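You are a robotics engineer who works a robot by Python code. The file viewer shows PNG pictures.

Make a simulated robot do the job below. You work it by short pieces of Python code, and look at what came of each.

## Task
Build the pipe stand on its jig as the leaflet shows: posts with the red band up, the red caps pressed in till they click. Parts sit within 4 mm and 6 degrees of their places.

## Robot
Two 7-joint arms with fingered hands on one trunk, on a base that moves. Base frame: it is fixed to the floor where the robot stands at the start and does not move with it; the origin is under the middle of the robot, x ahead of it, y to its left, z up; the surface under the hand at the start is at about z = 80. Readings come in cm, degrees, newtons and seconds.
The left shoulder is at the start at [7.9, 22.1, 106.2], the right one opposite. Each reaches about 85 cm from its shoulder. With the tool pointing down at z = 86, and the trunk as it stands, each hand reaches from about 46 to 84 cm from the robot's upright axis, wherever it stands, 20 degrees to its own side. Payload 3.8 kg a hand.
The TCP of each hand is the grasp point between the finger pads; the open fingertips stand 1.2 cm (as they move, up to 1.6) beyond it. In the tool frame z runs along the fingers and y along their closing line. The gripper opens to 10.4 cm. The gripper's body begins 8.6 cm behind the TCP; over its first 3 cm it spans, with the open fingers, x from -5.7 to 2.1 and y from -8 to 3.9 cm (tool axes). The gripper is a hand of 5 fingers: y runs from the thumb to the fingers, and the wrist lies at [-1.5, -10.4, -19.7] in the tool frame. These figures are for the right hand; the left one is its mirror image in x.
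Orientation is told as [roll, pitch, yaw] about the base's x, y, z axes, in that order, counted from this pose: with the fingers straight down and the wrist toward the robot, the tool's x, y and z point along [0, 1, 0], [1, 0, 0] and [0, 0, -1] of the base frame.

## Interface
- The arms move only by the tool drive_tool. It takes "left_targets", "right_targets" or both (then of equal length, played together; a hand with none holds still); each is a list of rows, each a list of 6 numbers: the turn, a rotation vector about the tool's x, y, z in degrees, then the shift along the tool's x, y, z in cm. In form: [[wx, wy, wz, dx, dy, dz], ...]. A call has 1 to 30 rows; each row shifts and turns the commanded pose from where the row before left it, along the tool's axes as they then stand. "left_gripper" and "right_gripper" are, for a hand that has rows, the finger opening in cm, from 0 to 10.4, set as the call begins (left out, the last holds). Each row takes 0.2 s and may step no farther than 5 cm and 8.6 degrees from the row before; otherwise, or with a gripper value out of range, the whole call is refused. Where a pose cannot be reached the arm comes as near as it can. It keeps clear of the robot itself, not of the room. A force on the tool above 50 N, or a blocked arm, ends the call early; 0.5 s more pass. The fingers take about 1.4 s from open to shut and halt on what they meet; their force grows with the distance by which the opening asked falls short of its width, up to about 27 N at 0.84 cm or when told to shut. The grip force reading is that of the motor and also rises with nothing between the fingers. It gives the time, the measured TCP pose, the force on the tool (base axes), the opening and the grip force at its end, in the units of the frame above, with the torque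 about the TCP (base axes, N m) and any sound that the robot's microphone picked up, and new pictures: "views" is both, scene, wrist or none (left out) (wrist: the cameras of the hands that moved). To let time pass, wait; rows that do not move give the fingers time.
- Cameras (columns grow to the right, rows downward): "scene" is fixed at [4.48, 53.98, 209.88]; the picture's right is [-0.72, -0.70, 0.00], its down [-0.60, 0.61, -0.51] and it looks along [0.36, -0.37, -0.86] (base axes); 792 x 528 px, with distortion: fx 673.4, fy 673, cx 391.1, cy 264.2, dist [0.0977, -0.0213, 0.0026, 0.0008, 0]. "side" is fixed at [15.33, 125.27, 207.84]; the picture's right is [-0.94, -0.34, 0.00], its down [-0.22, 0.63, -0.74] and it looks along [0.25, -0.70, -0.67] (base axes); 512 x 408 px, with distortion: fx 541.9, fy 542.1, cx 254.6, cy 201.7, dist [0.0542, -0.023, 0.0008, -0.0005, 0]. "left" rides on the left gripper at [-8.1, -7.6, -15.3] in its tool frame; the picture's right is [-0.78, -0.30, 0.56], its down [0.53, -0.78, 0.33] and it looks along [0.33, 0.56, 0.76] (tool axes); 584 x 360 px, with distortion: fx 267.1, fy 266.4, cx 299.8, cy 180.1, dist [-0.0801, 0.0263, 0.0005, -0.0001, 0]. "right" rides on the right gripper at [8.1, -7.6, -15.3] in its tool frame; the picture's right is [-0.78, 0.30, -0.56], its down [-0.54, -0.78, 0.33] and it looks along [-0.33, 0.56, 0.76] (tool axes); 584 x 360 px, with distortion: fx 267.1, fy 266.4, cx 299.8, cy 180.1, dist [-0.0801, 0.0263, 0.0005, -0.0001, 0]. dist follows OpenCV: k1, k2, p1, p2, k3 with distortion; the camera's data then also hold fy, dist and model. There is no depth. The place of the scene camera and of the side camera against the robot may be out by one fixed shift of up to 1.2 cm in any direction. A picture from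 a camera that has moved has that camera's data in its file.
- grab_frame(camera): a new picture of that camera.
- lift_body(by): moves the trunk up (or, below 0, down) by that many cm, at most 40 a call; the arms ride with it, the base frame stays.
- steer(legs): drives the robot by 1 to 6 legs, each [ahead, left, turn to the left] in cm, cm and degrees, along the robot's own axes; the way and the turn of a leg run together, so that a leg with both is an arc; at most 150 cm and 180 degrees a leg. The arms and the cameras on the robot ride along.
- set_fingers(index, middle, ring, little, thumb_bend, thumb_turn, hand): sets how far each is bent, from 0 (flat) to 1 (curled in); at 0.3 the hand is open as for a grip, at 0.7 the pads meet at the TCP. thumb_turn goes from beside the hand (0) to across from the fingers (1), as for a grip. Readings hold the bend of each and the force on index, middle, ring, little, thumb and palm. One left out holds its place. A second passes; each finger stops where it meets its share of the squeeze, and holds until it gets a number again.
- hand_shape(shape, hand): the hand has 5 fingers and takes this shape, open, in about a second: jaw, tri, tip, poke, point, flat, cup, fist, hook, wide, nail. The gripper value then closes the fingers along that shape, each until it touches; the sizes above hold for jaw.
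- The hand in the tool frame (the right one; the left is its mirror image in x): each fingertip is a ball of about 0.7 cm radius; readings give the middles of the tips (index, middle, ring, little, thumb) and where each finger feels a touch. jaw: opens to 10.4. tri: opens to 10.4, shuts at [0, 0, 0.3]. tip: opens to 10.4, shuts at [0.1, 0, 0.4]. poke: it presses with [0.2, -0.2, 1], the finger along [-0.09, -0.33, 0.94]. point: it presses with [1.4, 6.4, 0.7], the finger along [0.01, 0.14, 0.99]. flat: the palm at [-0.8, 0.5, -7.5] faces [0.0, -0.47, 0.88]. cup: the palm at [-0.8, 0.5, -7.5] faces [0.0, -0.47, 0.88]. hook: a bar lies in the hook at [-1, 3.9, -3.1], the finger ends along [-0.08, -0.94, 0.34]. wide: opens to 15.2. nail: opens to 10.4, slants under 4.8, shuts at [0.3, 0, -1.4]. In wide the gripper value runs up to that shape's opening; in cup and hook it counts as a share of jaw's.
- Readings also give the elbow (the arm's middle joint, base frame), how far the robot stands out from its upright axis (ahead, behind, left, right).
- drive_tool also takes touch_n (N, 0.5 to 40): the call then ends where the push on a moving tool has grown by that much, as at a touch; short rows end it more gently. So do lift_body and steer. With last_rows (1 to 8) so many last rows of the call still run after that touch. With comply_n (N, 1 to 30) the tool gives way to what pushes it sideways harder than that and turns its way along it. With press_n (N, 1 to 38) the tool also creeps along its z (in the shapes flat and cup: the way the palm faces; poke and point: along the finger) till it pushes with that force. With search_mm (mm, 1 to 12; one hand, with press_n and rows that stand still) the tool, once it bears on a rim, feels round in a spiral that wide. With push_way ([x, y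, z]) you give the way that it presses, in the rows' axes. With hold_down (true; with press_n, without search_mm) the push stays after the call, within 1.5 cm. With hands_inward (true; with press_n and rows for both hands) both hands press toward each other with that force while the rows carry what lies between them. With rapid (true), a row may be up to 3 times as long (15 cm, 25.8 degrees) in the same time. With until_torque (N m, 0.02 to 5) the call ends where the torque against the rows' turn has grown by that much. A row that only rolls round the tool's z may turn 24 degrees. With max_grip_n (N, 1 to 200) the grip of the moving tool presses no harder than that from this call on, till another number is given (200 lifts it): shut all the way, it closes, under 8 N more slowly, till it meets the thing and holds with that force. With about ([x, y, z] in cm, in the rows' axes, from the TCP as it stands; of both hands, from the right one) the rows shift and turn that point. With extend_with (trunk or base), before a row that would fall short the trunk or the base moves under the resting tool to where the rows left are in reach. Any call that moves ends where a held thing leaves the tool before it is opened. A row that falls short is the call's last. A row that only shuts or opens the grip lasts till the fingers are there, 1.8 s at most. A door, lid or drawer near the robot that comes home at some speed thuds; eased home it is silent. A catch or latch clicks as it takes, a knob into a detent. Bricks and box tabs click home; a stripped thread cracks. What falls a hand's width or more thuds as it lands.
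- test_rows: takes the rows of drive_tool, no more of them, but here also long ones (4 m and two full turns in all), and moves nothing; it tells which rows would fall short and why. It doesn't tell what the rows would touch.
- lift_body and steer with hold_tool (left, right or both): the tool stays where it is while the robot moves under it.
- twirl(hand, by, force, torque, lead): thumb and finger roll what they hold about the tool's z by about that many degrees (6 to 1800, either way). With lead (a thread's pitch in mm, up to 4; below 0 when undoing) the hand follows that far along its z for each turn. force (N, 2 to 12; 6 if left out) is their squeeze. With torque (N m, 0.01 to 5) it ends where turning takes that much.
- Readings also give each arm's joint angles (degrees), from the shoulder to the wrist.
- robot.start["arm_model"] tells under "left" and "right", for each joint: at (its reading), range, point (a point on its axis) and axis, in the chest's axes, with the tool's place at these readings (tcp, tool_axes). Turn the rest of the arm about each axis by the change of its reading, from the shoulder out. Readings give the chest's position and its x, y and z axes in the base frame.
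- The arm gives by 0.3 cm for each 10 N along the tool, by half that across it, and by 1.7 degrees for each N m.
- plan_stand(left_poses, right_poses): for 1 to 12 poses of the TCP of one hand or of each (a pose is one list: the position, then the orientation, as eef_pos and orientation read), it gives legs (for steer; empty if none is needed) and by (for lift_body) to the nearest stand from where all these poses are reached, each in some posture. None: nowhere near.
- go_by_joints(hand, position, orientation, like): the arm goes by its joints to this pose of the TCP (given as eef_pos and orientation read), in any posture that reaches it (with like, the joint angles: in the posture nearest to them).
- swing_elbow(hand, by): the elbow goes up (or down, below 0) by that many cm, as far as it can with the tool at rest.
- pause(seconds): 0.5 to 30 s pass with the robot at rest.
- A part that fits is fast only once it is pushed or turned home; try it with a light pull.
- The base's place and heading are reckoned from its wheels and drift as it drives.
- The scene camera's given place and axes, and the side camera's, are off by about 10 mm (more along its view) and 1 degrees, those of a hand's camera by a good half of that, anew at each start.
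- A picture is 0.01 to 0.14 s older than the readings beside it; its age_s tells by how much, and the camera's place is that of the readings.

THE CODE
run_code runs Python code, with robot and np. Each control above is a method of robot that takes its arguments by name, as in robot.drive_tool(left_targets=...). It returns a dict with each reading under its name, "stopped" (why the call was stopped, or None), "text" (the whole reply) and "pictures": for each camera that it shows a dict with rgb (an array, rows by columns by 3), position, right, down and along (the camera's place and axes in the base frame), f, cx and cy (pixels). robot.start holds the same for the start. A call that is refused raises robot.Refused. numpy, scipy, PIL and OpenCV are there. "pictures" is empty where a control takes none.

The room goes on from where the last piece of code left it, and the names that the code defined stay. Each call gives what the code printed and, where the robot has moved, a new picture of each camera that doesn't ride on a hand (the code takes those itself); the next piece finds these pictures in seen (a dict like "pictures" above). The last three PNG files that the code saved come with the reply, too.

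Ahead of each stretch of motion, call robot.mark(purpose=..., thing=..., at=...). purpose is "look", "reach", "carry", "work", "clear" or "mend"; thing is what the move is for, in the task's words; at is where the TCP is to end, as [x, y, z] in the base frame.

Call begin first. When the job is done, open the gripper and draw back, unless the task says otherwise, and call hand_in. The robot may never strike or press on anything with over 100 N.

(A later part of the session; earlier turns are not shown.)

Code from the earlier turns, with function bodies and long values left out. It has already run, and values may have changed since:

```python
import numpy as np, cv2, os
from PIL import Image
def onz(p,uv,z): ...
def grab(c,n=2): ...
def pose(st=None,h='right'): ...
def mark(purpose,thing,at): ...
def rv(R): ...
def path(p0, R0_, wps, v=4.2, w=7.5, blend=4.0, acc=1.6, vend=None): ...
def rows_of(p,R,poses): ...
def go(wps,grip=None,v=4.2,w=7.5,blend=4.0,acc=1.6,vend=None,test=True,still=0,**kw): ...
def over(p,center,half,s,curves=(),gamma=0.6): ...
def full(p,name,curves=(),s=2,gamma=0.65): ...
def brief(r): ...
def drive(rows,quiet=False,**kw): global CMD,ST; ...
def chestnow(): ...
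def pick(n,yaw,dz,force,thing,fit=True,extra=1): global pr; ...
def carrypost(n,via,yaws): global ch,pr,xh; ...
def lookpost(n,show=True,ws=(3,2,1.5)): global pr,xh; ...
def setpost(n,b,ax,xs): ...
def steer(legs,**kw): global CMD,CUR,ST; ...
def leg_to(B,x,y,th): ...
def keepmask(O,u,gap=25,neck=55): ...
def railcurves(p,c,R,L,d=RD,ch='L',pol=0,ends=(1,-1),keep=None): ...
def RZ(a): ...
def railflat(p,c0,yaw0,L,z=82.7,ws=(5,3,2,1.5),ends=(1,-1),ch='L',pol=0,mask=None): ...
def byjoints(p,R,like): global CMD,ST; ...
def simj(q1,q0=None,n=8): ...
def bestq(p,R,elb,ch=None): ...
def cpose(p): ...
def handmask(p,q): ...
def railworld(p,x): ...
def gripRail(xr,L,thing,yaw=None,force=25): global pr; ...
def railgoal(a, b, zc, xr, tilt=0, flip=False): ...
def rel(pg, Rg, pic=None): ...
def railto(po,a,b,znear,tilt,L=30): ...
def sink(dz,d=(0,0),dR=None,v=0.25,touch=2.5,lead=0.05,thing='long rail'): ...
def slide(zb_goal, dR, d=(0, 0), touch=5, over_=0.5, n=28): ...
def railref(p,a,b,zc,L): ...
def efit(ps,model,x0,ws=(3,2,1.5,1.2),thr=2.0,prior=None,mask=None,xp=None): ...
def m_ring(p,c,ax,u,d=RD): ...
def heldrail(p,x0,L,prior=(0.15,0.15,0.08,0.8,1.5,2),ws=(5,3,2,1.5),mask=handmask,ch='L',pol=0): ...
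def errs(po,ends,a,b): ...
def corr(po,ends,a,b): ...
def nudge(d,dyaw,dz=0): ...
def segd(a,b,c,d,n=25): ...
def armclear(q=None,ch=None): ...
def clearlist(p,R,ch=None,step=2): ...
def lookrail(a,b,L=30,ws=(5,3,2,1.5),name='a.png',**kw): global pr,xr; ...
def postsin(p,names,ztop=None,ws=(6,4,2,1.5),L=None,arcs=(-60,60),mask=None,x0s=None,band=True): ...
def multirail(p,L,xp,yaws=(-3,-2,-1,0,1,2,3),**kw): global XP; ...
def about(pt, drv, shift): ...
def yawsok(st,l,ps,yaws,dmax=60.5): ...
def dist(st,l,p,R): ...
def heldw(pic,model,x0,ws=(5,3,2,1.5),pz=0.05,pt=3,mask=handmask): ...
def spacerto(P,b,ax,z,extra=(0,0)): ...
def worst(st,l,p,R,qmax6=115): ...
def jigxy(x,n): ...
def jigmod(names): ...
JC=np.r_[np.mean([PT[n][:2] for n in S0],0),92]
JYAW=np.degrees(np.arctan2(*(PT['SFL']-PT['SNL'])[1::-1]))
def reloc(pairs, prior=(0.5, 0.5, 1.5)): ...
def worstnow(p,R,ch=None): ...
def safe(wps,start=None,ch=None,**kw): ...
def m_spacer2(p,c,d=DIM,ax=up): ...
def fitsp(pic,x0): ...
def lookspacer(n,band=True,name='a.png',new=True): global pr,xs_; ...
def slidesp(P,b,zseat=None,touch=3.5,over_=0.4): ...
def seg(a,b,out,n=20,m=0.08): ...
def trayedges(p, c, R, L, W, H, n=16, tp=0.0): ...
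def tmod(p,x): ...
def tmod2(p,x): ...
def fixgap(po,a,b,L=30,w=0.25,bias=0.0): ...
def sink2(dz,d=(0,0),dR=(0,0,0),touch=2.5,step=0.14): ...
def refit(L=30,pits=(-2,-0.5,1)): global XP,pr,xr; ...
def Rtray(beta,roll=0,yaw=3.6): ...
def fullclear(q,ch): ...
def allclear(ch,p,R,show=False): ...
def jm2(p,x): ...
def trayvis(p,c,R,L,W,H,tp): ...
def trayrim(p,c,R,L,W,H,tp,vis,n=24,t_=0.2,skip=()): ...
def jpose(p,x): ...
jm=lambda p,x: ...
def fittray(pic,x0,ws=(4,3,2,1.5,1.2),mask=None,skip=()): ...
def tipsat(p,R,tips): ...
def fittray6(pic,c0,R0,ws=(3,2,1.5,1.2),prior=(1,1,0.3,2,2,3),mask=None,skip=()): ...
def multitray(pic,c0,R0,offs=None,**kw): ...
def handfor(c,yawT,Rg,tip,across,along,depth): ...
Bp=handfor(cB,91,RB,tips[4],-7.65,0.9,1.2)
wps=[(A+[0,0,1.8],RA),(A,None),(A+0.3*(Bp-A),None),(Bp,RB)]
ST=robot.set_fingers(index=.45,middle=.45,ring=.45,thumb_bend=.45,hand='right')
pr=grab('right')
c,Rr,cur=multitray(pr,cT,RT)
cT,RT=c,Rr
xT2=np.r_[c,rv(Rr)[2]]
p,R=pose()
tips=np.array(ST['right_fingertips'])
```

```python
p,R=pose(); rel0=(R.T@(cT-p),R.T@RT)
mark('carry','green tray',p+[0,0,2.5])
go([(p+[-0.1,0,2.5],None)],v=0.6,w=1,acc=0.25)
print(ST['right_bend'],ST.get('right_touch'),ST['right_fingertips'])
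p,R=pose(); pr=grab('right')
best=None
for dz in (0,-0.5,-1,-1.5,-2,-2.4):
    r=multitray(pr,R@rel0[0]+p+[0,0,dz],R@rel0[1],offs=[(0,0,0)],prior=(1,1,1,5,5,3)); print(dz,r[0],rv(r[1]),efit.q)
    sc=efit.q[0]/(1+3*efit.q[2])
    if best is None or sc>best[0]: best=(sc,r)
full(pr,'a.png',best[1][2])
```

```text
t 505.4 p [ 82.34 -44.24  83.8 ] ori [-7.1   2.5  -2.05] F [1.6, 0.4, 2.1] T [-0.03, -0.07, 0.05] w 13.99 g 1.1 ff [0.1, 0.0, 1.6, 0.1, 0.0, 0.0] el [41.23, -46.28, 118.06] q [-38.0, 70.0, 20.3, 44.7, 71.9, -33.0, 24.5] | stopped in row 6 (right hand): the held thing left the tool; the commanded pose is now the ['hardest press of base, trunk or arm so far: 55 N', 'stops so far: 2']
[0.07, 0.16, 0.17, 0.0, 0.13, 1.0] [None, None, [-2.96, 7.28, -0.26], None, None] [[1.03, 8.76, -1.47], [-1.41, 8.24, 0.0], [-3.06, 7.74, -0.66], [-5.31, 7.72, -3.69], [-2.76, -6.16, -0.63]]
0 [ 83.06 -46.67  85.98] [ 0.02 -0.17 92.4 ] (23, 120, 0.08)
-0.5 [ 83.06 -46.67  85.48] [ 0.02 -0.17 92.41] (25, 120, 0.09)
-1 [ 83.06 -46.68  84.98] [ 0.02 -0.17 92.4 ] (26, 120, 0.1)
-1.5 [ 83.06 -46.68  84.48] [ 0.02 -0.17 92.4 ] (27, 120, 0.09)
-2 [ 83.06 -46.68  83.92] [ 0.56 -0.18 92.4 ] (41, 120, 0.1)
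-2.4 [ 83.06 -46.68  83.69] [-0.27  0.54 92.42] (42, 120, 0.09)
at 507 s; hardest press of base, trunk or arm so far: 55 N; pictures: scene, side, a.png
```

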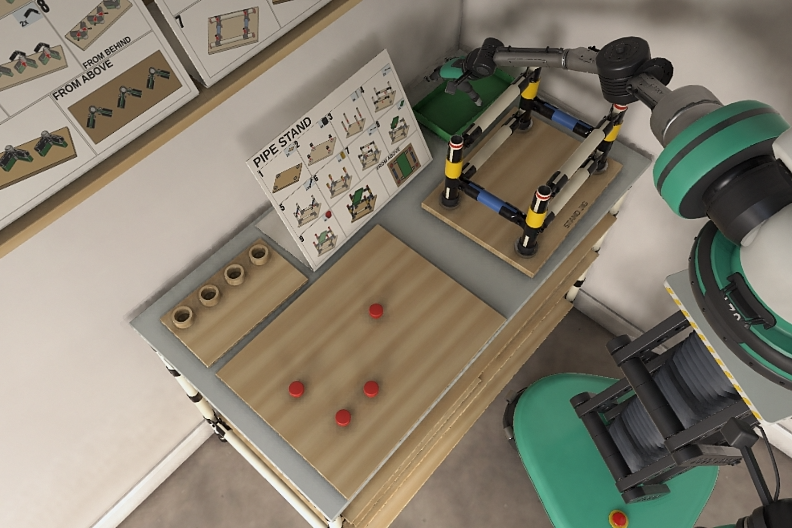

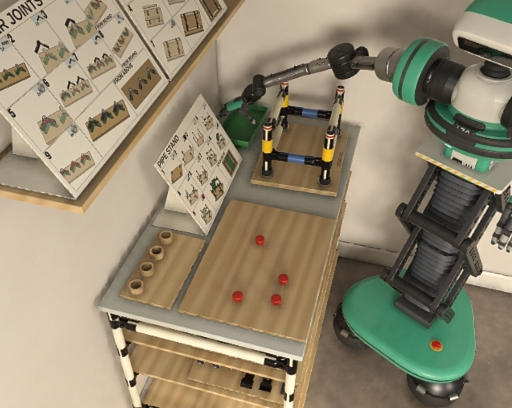

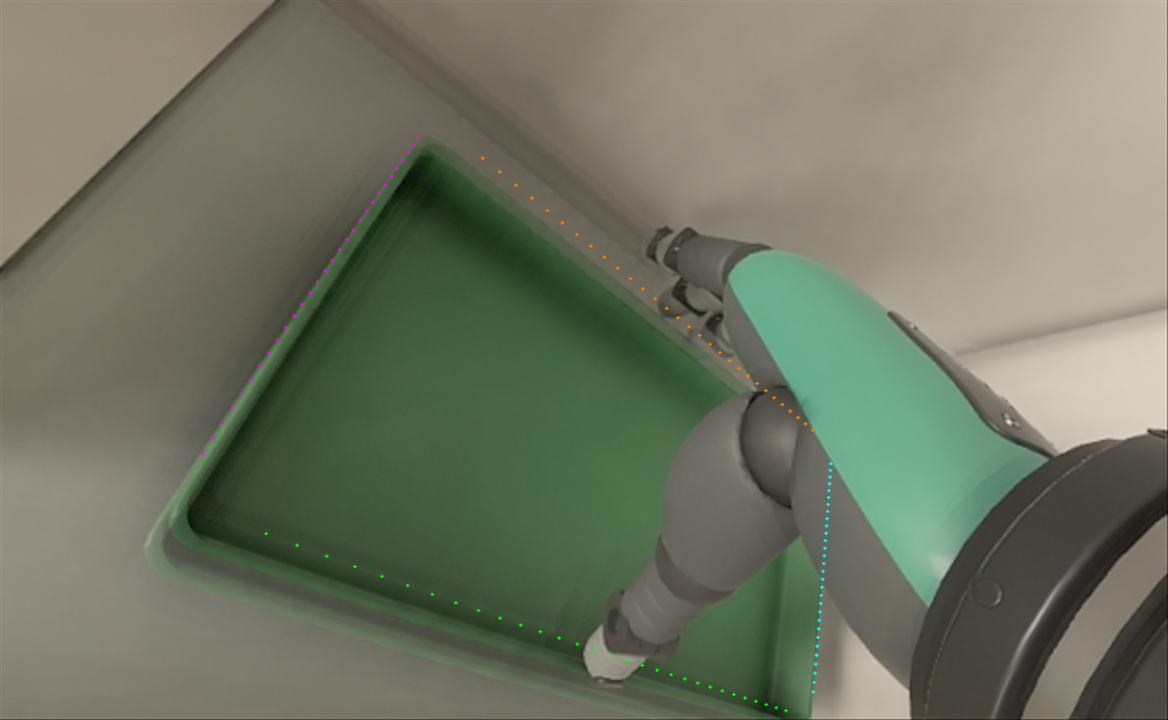

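```python
pr=grab('right'); ps=grab('scene')
c,Rr,cur=multitray(pr,np.r_[cT[:2],84.06]+[-0.5,0,0],RZ(xT2[3]),offs=[(dx,dy,dw) for dx,dy in ((0,0),(0.7,0),(-0.7,0),(0,0.7),(0,-0.7),(-1.4,0)) for dw in (0,-3,3)])
print(c,rv(Rr),efit.q)
full(pr,'a.png',cur)
Image.fromarray(over(ps,(470,100),(70,60),8,[],0.7)).save('b.png')
print(ST['text'])
```

```text
Traceback (most recent call last):
  File "code206", line 2, in <module>
    c,Rr,cur=multitray(pr,np.r_[cT[:2],84.06]+[-0.5,0,0],RZ(xT2[3]),offs=[(dx,dy,dw) for dx,dy in ((0,0),(0.7,0),(-0.7,0),(0,0.7),(0,-0.7),(-1.4,0)) for dw in (0,-3,3)])
             ~~~~~~~~~^^^^^^^^^^^^^^^^^^^^^^^^^^^^^^^^^^^^^^^^^^^^^^^^^^^^^^^^^^^^^^^^^^^^^^^^^^^^^^^^^^^^^^^^^^^^^^^^^^^^^^^^^^^^^^^^^^^^^^^^^^^^^^^^^^^^^^^^^^^^^^^^^^^
  File "code193", line 12, in multitray
    r=fittray6(pic,c0+[dx,dy,0],RZ(dyaw)@R0,**kw); sc=efit.q[0]/(1+3*efit.q[2])
                                                                   ~^~~~~~~~~~
TypeError: unsupported operand type(s) for *: 'int' and 'NoneType'
at 509 s; hardest press of base, trunk or arm so far: 55 N; pictures: none, as the robot has not moved
```

```python
full(pr,'a.png')
Image.fromarray(over(ps,(470,100),(70,60),8,[],0.7)).save('b.png')
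print(ST['text'])
ST=robot.pause(seconds=0.5); CMD=None; print(ST['text'])
```

```text
t: 505.4
left_eef_pos: [-8.11, 24.58, 121.13]
left_orientation: [-0.2, 0.3, 63.4]
left_wrist_force: [-0.1, 0.2, 0.0]
left_ft_torque: [-0.01, -0.02, 0.02]
left_width: 10.38
left_grasp_force: 0.1
left_shape: jaw
left_bend: [0.3, 0.3, 0.3, 0.3, 0.3, 0.97]
left_finger forces: [0.1, 0.1, 0.0, 0.1, 0.0, 0.1]
left_fingertips: [[-0.55, 5.8, 0.28], [1.1, 5.85, 0.37], [2.8, 5.95, -0.03], [4.3, 5.65, -1.9], [0.01, -5.94, 0.17]]
left_joint angles: [50.0, 62.0, -14.2, 130.3, 67.6, -106.2, 43.3]
left_elbow: [-38.84, 11.08, 119.39]
right_eef_pos: [80.5, -47.74, 83.8]
right_orientation: [-7.1, 2.5, -4.5]
right_wrist_force: [1.6, 0.4, 2.1]
right_ft_torque: [-0.03, -0.07, 0.05]
right_width: 13.99
right_grasp_force: 1.1
right_shape: fingers
right_bend: [0.07, 0.16, 0.17, 0.0, 0.13, 1.0]
right_finger forces: [0.1, 0.0, 1.6, 0.1, 0.0, 0.0]
right_fingertips: [[1.03, 8.76, -1.47], [-1.41, 8.24, 0.0], [-3.06, 7.74, -0.66], [-5.31, 7.72, -3.69], [-2.76, -6.16, -0.63]]
right_touch: [-, -, [-2.96, 7.28, -0.26], -, -]
right_joint angles: [-38.0, 70.0, 20.3, 44.7, 71.9, -33.0, 24.5]
right_elbow: [41.23, -46.28, 118.06]
right joints allow a turn about the tool's z of: [50.0, 0.0]
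trunk travel left (down, up): [-34.1, 11.5]
robot x, y, heading: [-2.36, -22.97, 63.4]
stands out: [47.8, 37.7, 55.5, 95.6]
chest position: [-3.59, -24.73, 127.01]
chest axes: [[0.445, 0.8948, -0.0367], [-0.8954, 0.4453, 0.0], [0.0163, 0.0329, 0.9993]]
hardest press of base, trunk or arm so far: 55 N
stops so far: 2
stopped in row 6 (right hand): the held thing left the tool; the commanded pose is now the measured one
t: 509.7
left_eef_pos: [-8.1, 24.57, 121.13]
left_orientation: [-0.1, 0.3, 63.5]
left_wrist_force: [-0.3, 0.1, 0.2]
left_mean force: [0.02, 0.21, -0.09]
left_ft_torque: [0.01, -0.01, 0.03]
left_width: 10.38
left_grasp_force: 0.0
left_shape: jaw
left_bend: [0.3, 0.3, 0.3, 0.3, 0.3, 0.97]
left_finger forces: [0.0, 0.1, 0.0, 0.0, 0.0, 0.0]
left_fingertips: [[-0.55, 5.8, 0.28], [1.1, 5.85, 0.37], [2.8, 5.95, -0.03], [4.3, 5.65, -1.9], [0.01, -5.94, 0.17]]
left_joint angles: [50.0, 62.0, -14.2, 130.3, 67.6, -106.2, 43.3]
left_elbow: [-38.84, 11.08, 119.39]
right_eef_pos: [80.47, -47.71, 83.74]
right_orientation: [-7.1, 2.6, -4.5]
right_wrist_force: [0.6, -0.7, -0.2]
right_mean force: [0.32, 0.0, -0.03]
right_ft_torque: [0.02, 0.04, 0.02]
right_width: 14.0
right_grasp_force: 0.1
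right_shape: fingers
right_bend: [0.07, 0.16, 0.48, 0.0, 0.09, 1.0]
right_finger forces: [0.0, 0.0, 0.5, 0.2, 0.0, 0.1]
right_fingertips: [[1.03, 8.76, -1.47], [-1.41, 8.24, 0.0], [-3.04, 3.44, 0.39], [-5.31, 7.72, -3.69], [-2.76, -6.16, -0.63]]
right_touch: [-, -, [-3.12, 2.75, 0.53], -, -]
right_joint angles: [-37.9, 70.0, 20.2, 44.6, 72.0, -33.1, 24.3]
right_elbow: [41.23, -46.28, 118.06]
trunk travel left (down, up): [-34.1, 11.5]
robot x, y, heading: [-2.36, -22.97, 63.4]
stands out: [47.8, 37.7, 55.5, 95.5]
chest position: [-3.57, -24.74, 127.0]
chest axes: [[0.445, 0.8948, -0.0368], [-0.8954, 0.4453, 0.0002], [0.0165, 0.0328, 0.9993]]
hardest press of base, trunk or arm so far: 55 N
stops so far: 2
at 510 s; hardest press of base, trunk or arm so far: 55 N; pictures: scene, side, a.png, b.png
```

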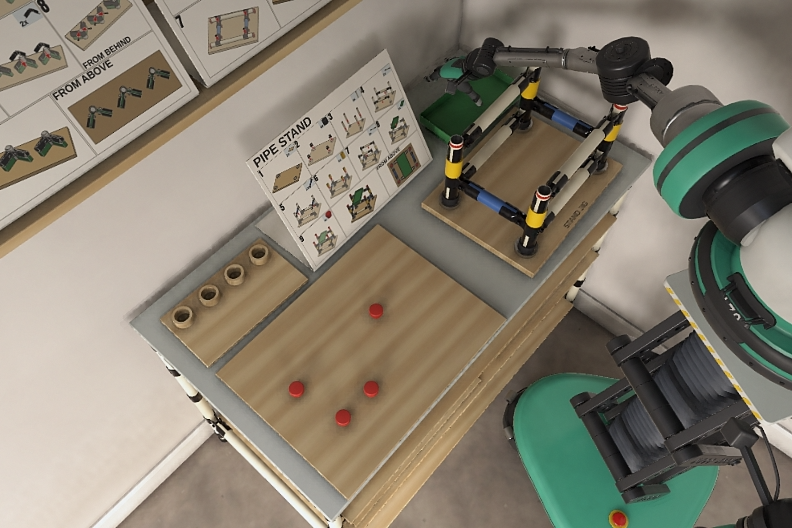

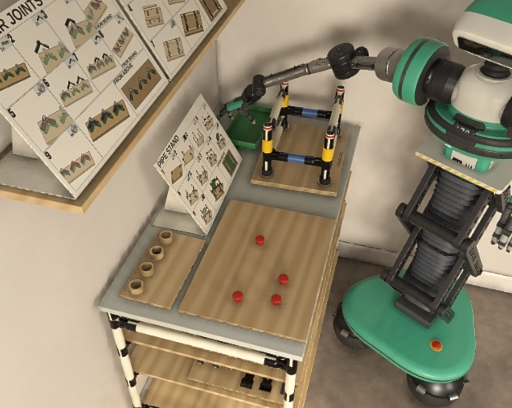

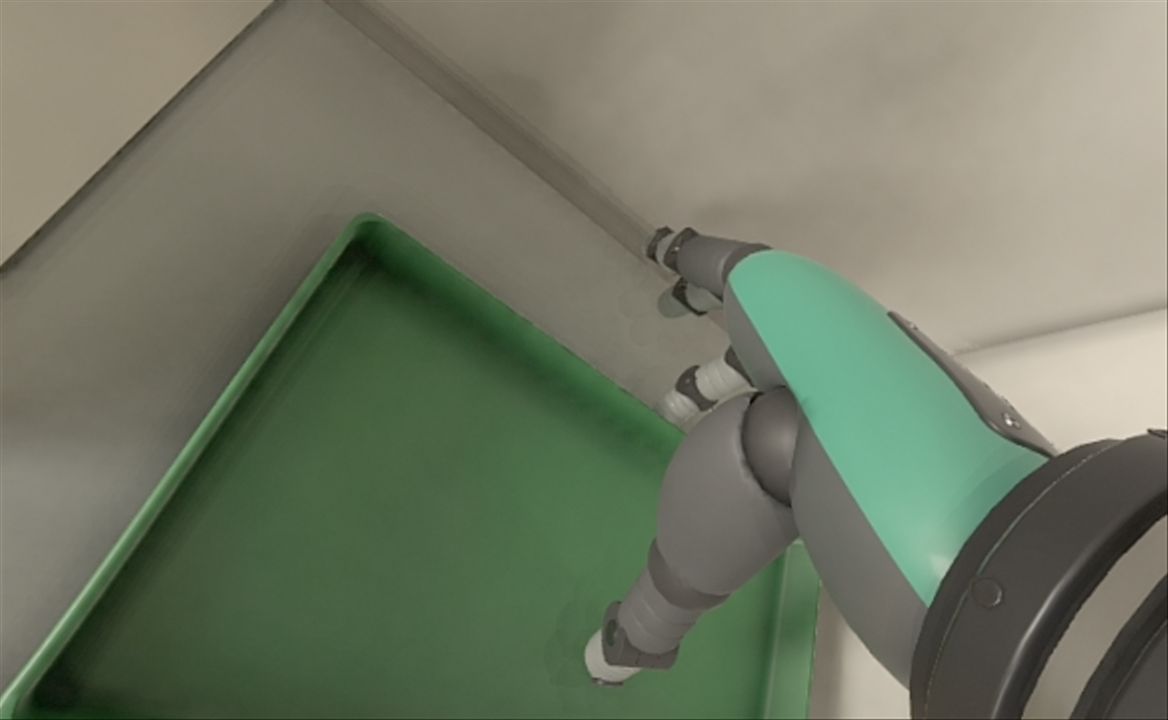

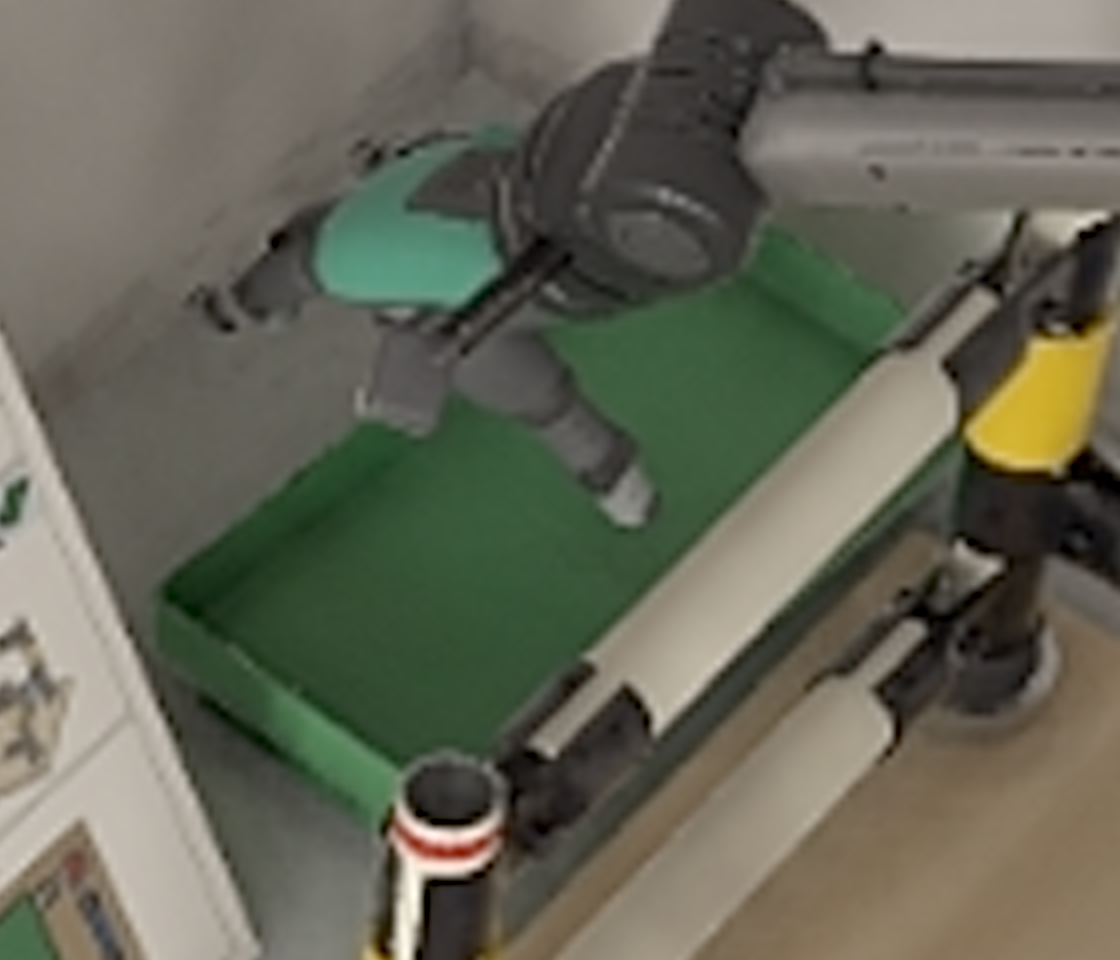

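```python
def multitray(pic,c0,R0,offs=None,**kw):
    best=None
    for dx,dy,dyaw in offs or [(dx,dy,dyaw) for dx,dy in ((0,0),(0.5,0),(-0.5,0),(0,0.5),(0,-0.5)) for dyaw in (0,-2,2)]:
        r=fittray6(pic,c0+[dx,dy,0],RZ(dyaw)@R0,**kw)
        if efit.q[2] is None: continue
        sc=efit.q[0]/(1+3*efit.q[2])
        if best is None or sc>best[0]: best=(sc,r,efit.q)
    efit.q=best[2]; return best[1]
pr=grab('right')
for uv in [(368,208),(150,500),(660,402),(817,600)]: print(onz(pr,np.array(uv)/2,84.04))
```

```text
[ 84.49 -33.58  84.04]
[ 75.44 -33.64  84.04]
[ 85.35 -46.06  84.04]
[ 81.73 -59.01  84.04]
at 510 s; hardest press of base, trunk or arm so far: 55 N; pictures: none, as the robot has not moved
```

```python
c,Rr,cur=multitray(pr,np.array([78.4,-46.4,84.04]),RZ(92),prior=(1,1,0.1,0.3,0.3,3))
print(c,rv(Rr),efit.q)
full(pr,'a.png',cur)
cT,RT=c,Rr; xT2=np.r_[c,rv(Rr)[2]]; Rt=RZ(xT2[3]-90)
ch=chestnow()
for beta in (0,4,8):
  for roll in (0,7):
    for along in (0,2):
        Rg=Rtray(beta,roll,xT2[3]-90); g=handfor(cT,xT2[3],Rg,[-0.1,0,0.3],6.6,along,1.5)
        print(beta,roll,along,g.round(1),allclear(ch,g,Rg))
```

```text
[ 78.07 -46.54  83.92] [ 0.25 -0.06 91.27] (63, 120, 0.1)
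0 0 0 [ 84.7 -46.3  82.7] unreach
0 0 2 [ 84.6 -44.3  82.7] d62.3 n45 min[ 1.2  4.   5.9 11.2] max3.1
0 7 0 [ 84.7 -46.3  82.7] d62.1 n45 min[ 0.9  4.   4.6 11.6] max3.4
0 7 2 [ 84.6 -44.3  82.7] d61.6 n46 min[ 0.3  4.2  2.5 13.6] max3.7
4 0 0 [ 84.7 -46.3  82.7] unreach
4 0 2 [ 84.6 -44.3  82.7] unreach
4 7 0 [ 84.7 -46.3  82.7] unreach
4 7 2 [ 84.6 -44.3  82.7] unreach
8 0 0 [ 84.7 -46.3  82.7] unreach
8 0 2 [ 84.7 -44.3  82.7] unreach
8 7 0 [ 84.7 -46.3  82.7] unreach
8 7 2 [ 84.7 -44.3  82.7] unreach
at 510 s; hardest press of base, trunk or arm so far: 55 N; pictures: a.png
```

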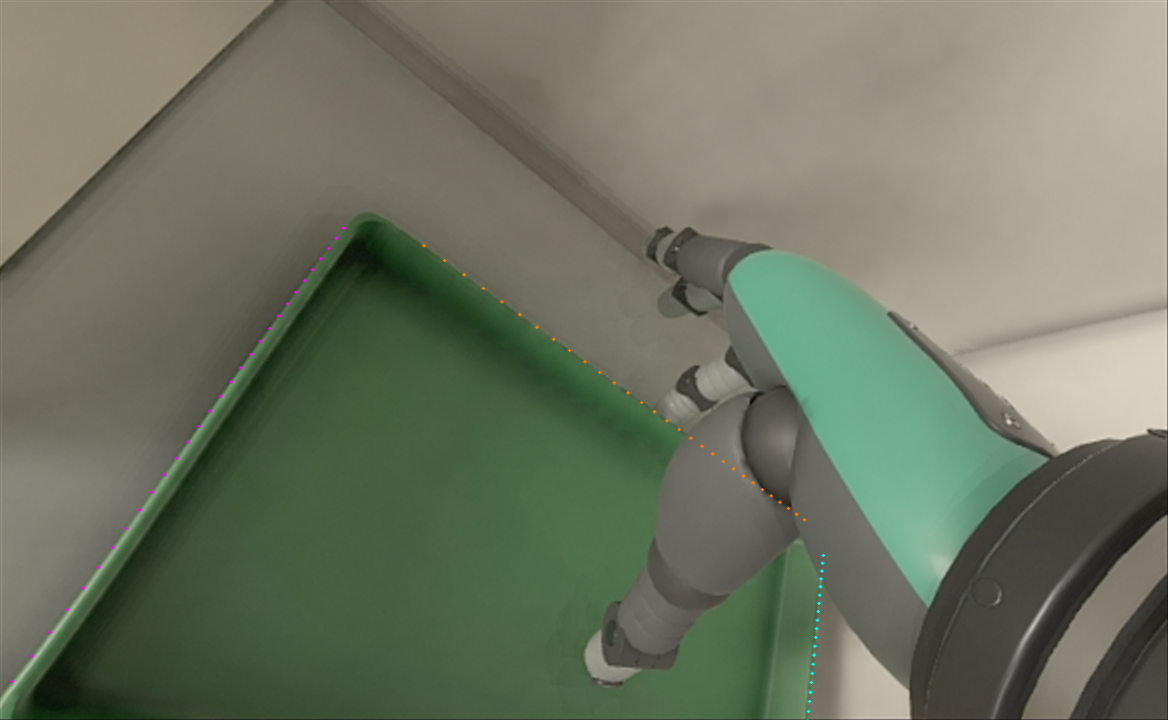

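```python
Rg=Rtray(0,9,xT2[3]-90); G=handfor(cT,xT2[3],Rg,[-0.1,0,0.35],6.65,0.2,0)
G[2]=82.95
print(G,allclear(ch,G,Rg,True))
p,R=pose()
print(robot.test_rows(right_targets=rows_of(p,R,path(p,R,[(G,Rg)],1.2,2,1,0.6,None)))['text'])
# placing poses
rel=(Rg.T@(np.r_[cT[:2],83.95]-G),Rg.T@RZ(xT2[3]))
for dyaw in (JYAW-xT2[3],JYAW+180-xT2[3]):
    Rp=RZ(dyaw)@Rg; Pp=np.r_[JC[:2],104.0]-Rp@rel[0]
    for L in (19,24,29):
        chL=(ch[0],ch[1]+[0,0,L-19])
        print(round(dyaw),L,Pp.round(1),allclear(chL,Pp,Rp))
```

```text
[  49   75 -145   24 -159  -18  -31] [ 47 -37 119] [ 3.9  4.2 10.4 12.5]
    [ 23  78 -91  24 153 -19 -12] [ 46 -39 119] [ 3.7  4.2 10.  12.5]
    [ 11  78 -67  24 136 -20  -6] [ 46 -39 118] [ 3.5  4.2  9.7 12.5]
    [  1  76 -46  24 120 -22  -2] [ 45 -40 118] [ 3.3  4.2  9.2 12.5]
    [ -5  74 -28  24 106 -24   0] [ 45 -40 117] [ 3.   4.2  8.6 12.5]
    [ -8  71 -13  24  94 -26   1] [ 45 -40 117] [ 2.7  4.2  7.9 12.5]
    [ -9  69  -1  24  82 -29   1] [ 44 -41 116] [ 2.4  4.2  7.2 12.5]
    [ -9  66  11  24  71 -31   0] [ 44 -41 115] [ 2.1  4.2  6.5 12.5]
    [ -7  64  21  24  61 -33  -2] [ 44 -40 115] [ 1.8  4.2  5.8 12.5]
    [ -5  61  30  24  51 -35  -4] [ 44 -40 114] [ 1.5  4.2  5.1 12.5]
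    [ -2  59  39  24  42 -37  -7] [ 44 -39 113] [ 1.2  4.2  4.5 12.5]
    [  2  57  48  24  32 -38 -10] [ 43 -39 113] [ 1.   4.2  4.  12.5]
    [  6  55  57  24  23 -40 -13] [ 43 -38 112] [ 0.8  4.2  3.7 12.5]
    [ 10  54  65  24  14 -40 -17] [ 44 -38 112] [ 0.8  4.2  3.5 12.5]
    [ 14  53  73  24   5 -41 -21] [ 44 -37 112] [ 0.8  4.2  3.4 12.5]
    [ 18  53  81  24  -4 -41 -24] [ 44 -36 112] [ 0.8  4.2  3.5 12.5]
    [ 23  52  90  24 -13 -40 -28] [ 44 -35 112] [ 0.9  4.2  3.7 12.5]
    [ 27  53  98  24 -22 -40 -31] [ 44 -35 113] [ 1.2  4.2  4.1 12.5]
    [ 32  53 106  24 -31 -39 -35] [ 45 -34 113] [ 1.5  4.2  4.6 12.5]
    [ 36  54 114  24 -40 -37 -38] [ 45 -34 114] [ 1.8  4.2  5.2 12.5]
    [ 40  55 123  24 -50 -36 -41] [ 46 -34 114] [ 2.1  4.2  5.9 12.5]
    [ 44  57 131  24 -59 -34 -43] [ 46 -33 115] [ 2.5  4.2  6.6 12.5]
    [ 47  59 140  24 -70 -31 -45] [ 46 -34 116] [ 2.9  4.2  7.4 12.5]
[ 84.71 -46.04  82.95] d61.9 n46 min[ 0.8  4.2  3.4 12.5] max3.9
every row is in reach
right fingertips at the last pose, as now bent (base frame): [[91.7, -48.6, 84.3], [91.0, -51.2, 83.2], [86.2, -52.7, 83.1], [90.4, -54.4, 87.5], [76.6, -52.1, 84.0]]
-85 19 [ 54.3 -43.5 103. ] d35.9 n25 min[ 0.4 18.3  0.3 25.5] max19.9
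-85 24 [ 54.3 -43.5 103. ] d36.8 n27 min[ 3.1 18.3  3.5 25.5] max19.9
-85 29 [ 54.3 -43.5 103. ] d38.4 n32 min[ 6.  18.3  6.9  2. ] max19.9
95 19 [ 52.1 -30.4 103. ] d34.5 n12 min[ 8.3 18.3  9.7  0.6] max19.9
95 24 [ 52.1 -30.4 103. ] d35.5 n9 min[ 9.4 18.3 11.3  1. ] max14.8
95 29 [ 52.1 -30.4 103. ] d37.1 n13 min[11.6 18.3 13.9  0.6] max19.9
at 510 s; hardest press of base, trunk or arm so far: 55 N; pictures: scene, side
```

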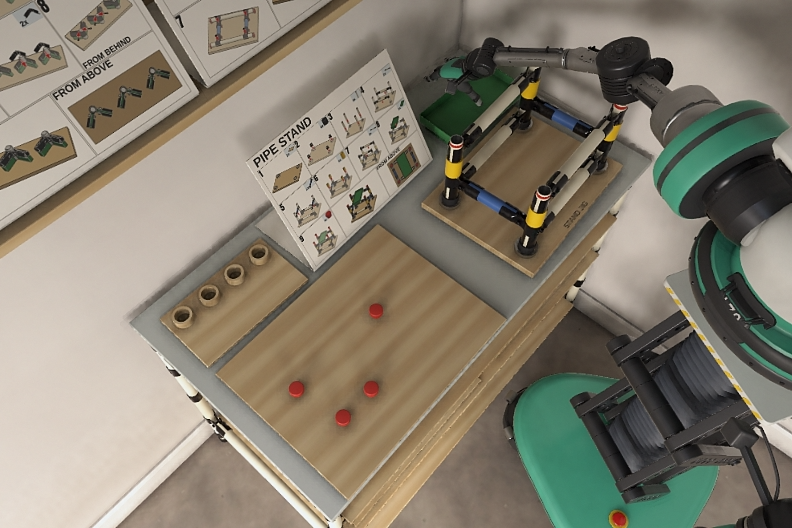

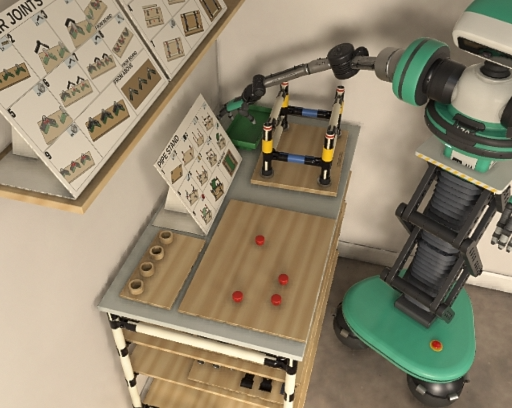

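```python
mark('mend','green tray',G)
ST=robot.hand_shape(shape='tri',hand='right'); CMD=None; brief(ST)
go([(G+[0,0,0.35],Rg)],grip=3.6,v=1.0,w=2,acc=0.6)
print(fullclear(ST['right_joint angles'],chestnow()), ST['right_fingertips'])
pr=grab('right')
c,Rr,cur=multitray(pr,cT,RT,prior=(1,1,0.1,0.3,0.3,3))
print(c,rv(Rr),efit.q)
full(pr,'a.png',cur)
p,R=pose(); print(tipsat(p,R,ST['right_fingertips']).round(2))
```

```text
t 510.6 p [ 82.58 -44.1   83.8 ] ori [-7.2   3.4  -1.65] F [-1.4, -0.5, -1.1] T [0.01, -0.04, 0.02] w 9.91 g 0.1 ff [0.0, 0.0, 0.0, 0.0, 0.1, 0.1] el [41.39, -46.5, 118.24] q [-37.4, 70.1, 20.2, 44.2, 72.9, -33.8, 22.7] |  ['hardest press of base, trunk or arm so far: 55 N', 'stops so far: 2']
t 512.5 p [ 84.3  -46.14  83.47] ori [-9.1  -0.6   1.05] F [-0.8, 0.5, 0.2] T [-0.02, -0.02, 0.02] w 3.99 g 5.1 ff [0.0, 0.1, 0.0, 0.0, 0.1, 0.0] el [41.99, -44.38, 116.27] q [-21.9, 68.0, 12.4, 32.8, 73.7, -29.3, 9.2] |  ['hardest press of base, trunk or arm so far: 55 N', 'stops so far: 2']
   meas-cmd [-0.41 -0.08  0.17 -0.11 -0.6  -0.22]
[ 2.26  3.72  7.41 12.43] [[0.93, 2.47, 0.41], [-0.86, 2.67, 0.35], [-2.51, -0.7, -5.62], [-3.8, -0.88, -6.13], [-0.05, -2.77, 0.25]]
[ 76.84 -46.43  83.91] [ 0.29 -0.02 96.46] (33, 120, 0.09)
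[[ 8.72  1.11 -0.97]
 [ 8.91 -0.65 -0.63]
 [ 5.47 -1.33  5.49]
 [ 5.28 -2.52  6.2 ]
 [ 3.47  0.18 -0.71]]
at 513 s; hardest press of base, trunk or arm so far: 55 N; pictures: scene, side, a.png
```

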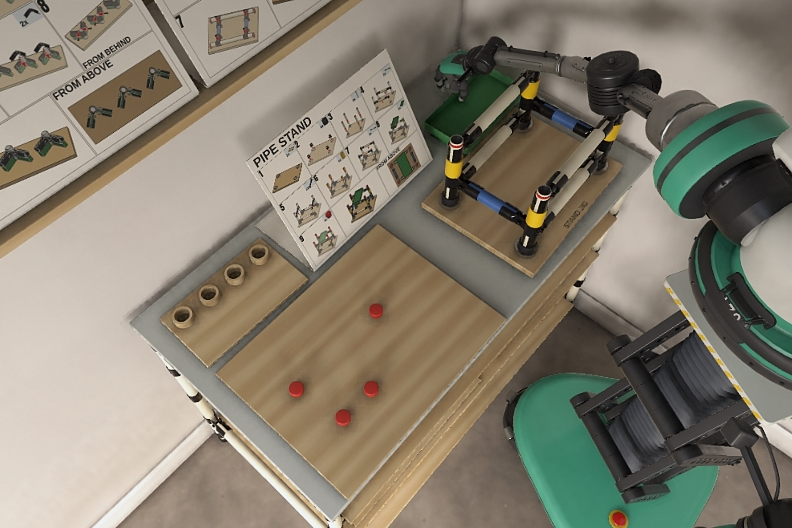

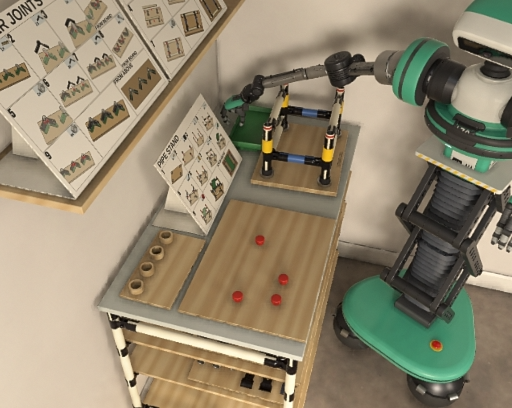

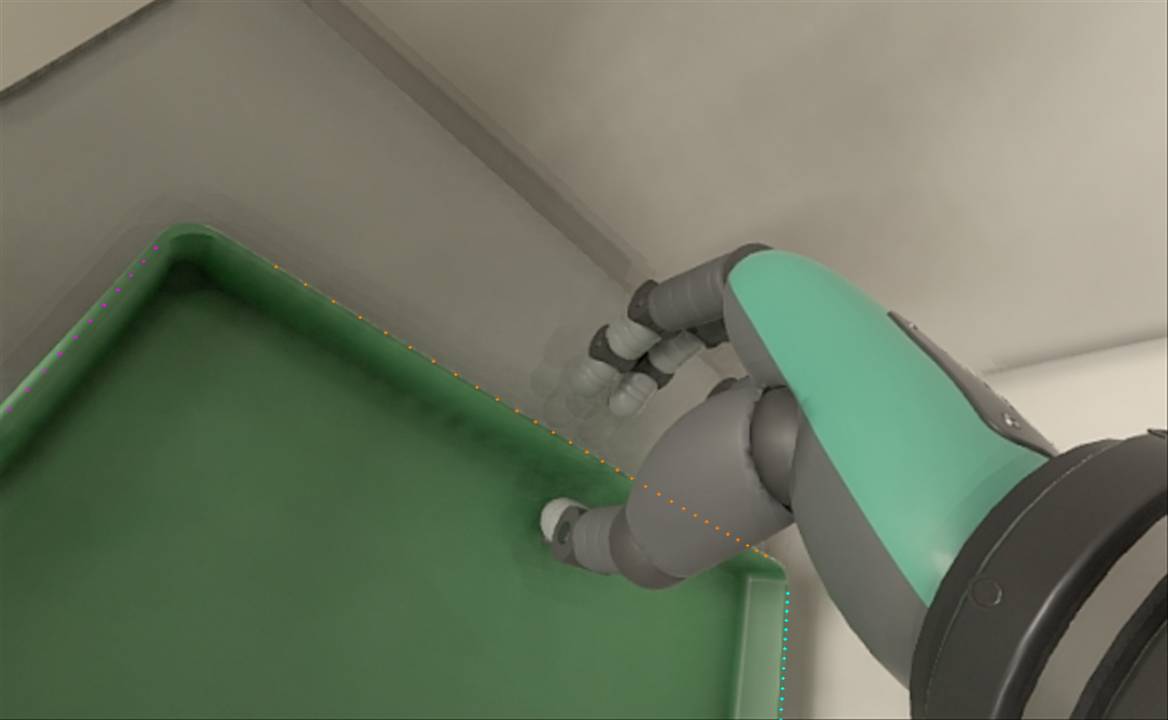

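```python
cT,RT=c,Rr; xT2=np.r_[c,rv(Rr)[2]]; Rt=RZ(xT2[3]-90)
Rg=Rtray(1.5,8,xT2[3]-90); G=handfor(cT,xT2[3],Rg,[0,0,0.35],6.7,0.1,0); G[2]=82.8
print(G,allclear(chestnow(),G,Rg))
mark('reach','green tray',G)
go([(G+[0.25,0,0],Rg)],grip=2.6,v=0.7,w=2.5,acc=0.5)
print(fullclear(ST['right_joint angles'],chestnow()))
p,R=pose(); print(tipsat(p,R,ST['right_fingertips']).round(2))
pr=grab('right')
c,Rr,cur=multitray(pr,cT,RT,prior=(1,1,0.1,0.3,0.3,3))
print(c,rv(Rr),efit.q)
full(pr,'a.png',cur)
```

```text
[ 83.49 -45.53  82.8 ] d61.2 n47 min[ 0.2  3.5  1.4 11.8] max3.4
t 513.6 p [ 84.   -45.26  83.05] ori [-7.8   1.2   6.45] F [1.7, 0.2, 5.8] T [-0.02, 0.09, 0.03] w 2.54 g 0.1 ff [0.0, 0.0, 0.0, 0.0, 5.7, 0.0] el [41.88, -43.47, 115.56] q [-15.6, 66.5, 14.3, 28.0, 80.1, -31.7, -8.2] |  ['hardest press of base, trunk or arm so far: 55 N', 'stops so far: 2']
   meas-cmd [-0.13  0.17  0.41  0.11 -0.88 -0.24]
[ 2.17  3.88  6.79 11.98]
[[ 9.13  1.12 -1.42]
 [ 9.13 -0.53 -1.11]
 [ 6.67 -1.37  5.06]
 [ 6.59 -2.44  5.8 ]
 [ 5.75  0.25 -0.9 ]]
[ 76.78 -46.31  83.94] [ 0.2   0.09 96.32] (47, 120, 0.03)
at 514 s; hardest press of base, trunk or arm so far: 55 N; pictures: scene, side, a.png
```

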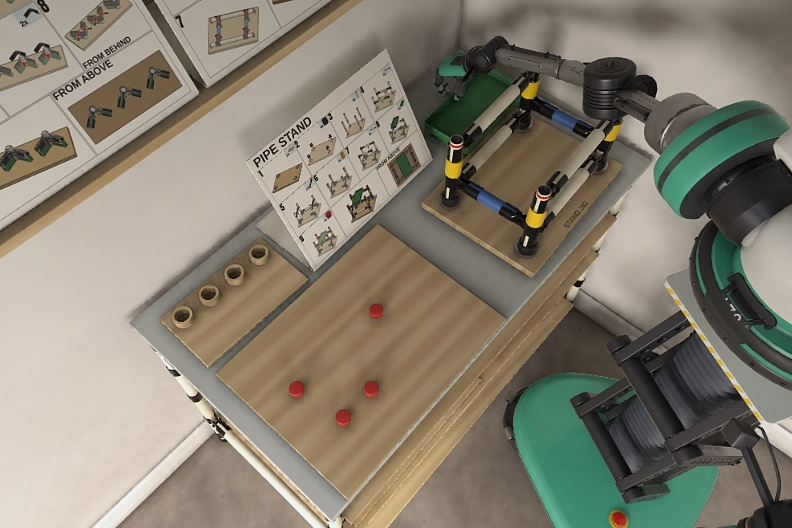

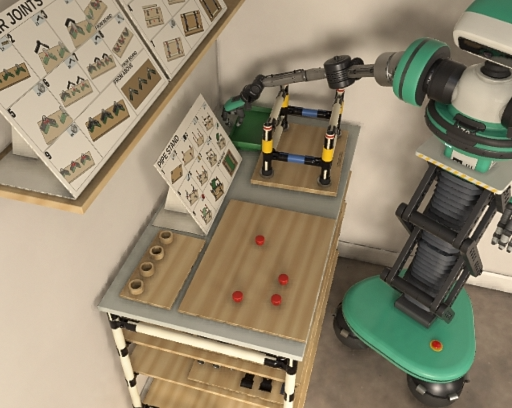

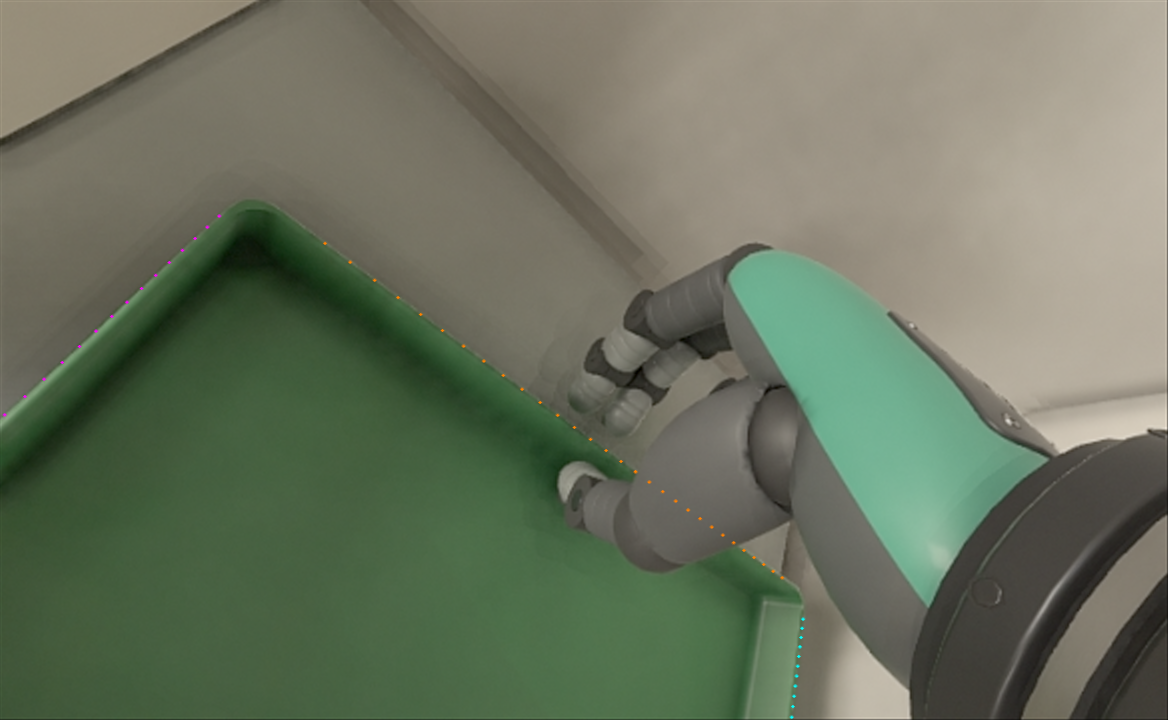

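```python
print(ST['right_touch'],ST['right_fingertips'])
t=np.array(ST['right_touch'][4]); print(R@t+p, tipsat(p,R,[t]), R@(t-np.array(ST['right_fingertips'][4])))
Image.fromarray(over(pr,(150,140),(60,50),8,[],0.5)).save('a.png')
Image.fromarray(over(pr,(310,240),(60,50),8,[],0.5)).save('b.png')
```

```text
[None, None, None, None, [0.32, -1.82, 1.08]] [[0.82, 1.89, 0.41], [-0.85, 1.89, 0.33], [-2.51, -0.7, -5.62], [-3.67, -0.8, -6.2], [-0.1, -1.5, 0.09]]
[ 82.15 -45.3   81.97] [[ 5.41  0.53 -1.93]] [-0.37  0.24 -1.03]
at 514 s; hardest press of base, trunk or arm so far: 55 N; pictures: a.png, b.png
```

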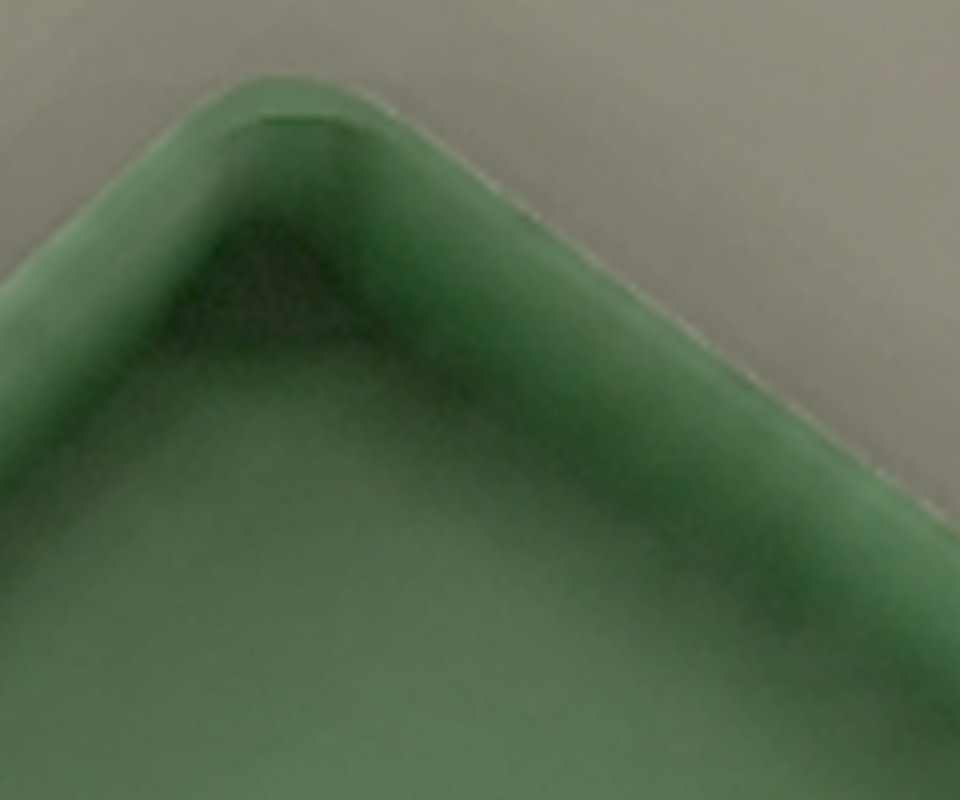

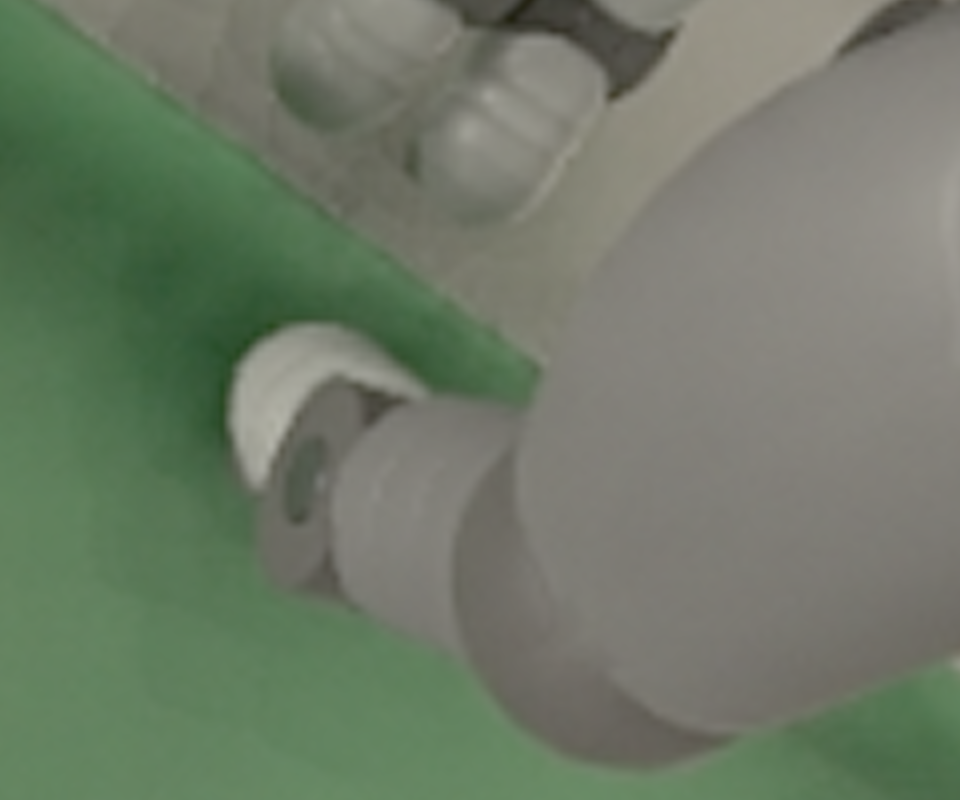

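```python
p,R=pose()
G2=np.array([83.55,-45.4,83.05])
mark('reach','green tray',G2)
rows=rows_of(p,R,[(G2,R)]); print(rows)
```

```text
[[0.0, 0.0, 0.0, -0.08340005958144309, -0.4664477824090378, 0.021286319436606096]]
at 514 s; hardest press of base, trunk or arm so far: 55 N; pictures: none, as the robot has not moved
```

```python
drive(rows_of(p,R,[(p+[-0.35,-0.03,0.3],R),(p+[-0.55,-0.05,0.35],R)]),quiet=True)
drive([[0]*6],right_gripper=0,max_grip_n=200)
p,R=pose(); print(ST.get('right_touch'),ST['right_fingertips']); print(tipsat(p,R,ST['right_fingertips']).round(2))
pr=grab('right')
c,Rr,cur=multitray(pr,cT,RT,prior=(1,1,0.3,3,3,3))
print(c,rv(Rr),efit.q)
full(pr,'a.png',cur)
```

```text
t 516.0 p [ 83.42 -45.62  83.18] ori [-7.8   1.3   6.35] F [1.2, -0.5, 0.9] T [0.0, -0.02, -0.03] w 0.0 g 26.5 ff [3.4, 2.2, 0.0, 0.1, 5.7, 0.0] el [41.48, -45.21, 116.03] q [-25.3, 66.9, 18.1, 34.3, 80.3, -31.0, -2.5] |  ['hardest press of base, trunk or arm so far: 55 N', 'stops so far: 2']
   meas-cmd [-0.18 -0.13  0.18  0.1  -0.78 -0.34]
[[0.91, 0.16, 0.45], [-0.89, 0.23, 0.36], None, None, [0.05, -0.44, 0.62]] [[0.84, 0.75, 0.33], [-0.82, 0.8, 0.39], [-2.5, -0.64, -5.62], [-3.67, -0.8, -6.2], [-0.03, -0.74, 0.32]]
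[[ 7.37  0.86 -1.19]
 [ 7.42 -0.8  -1.02]
 [ 6.12 -1.64  5.19]
 [ 5.97 -2.72  5.93]
 [ 5.88 -0.   -1.03]]
[ 76.85 -46.34  83.91] [ 0.03  0.2  96.28] (49, 120, 0.09)
at 516 s; hardest press of base, trunk or arm so far: 55 N; pictures: scene, side, a.png
```

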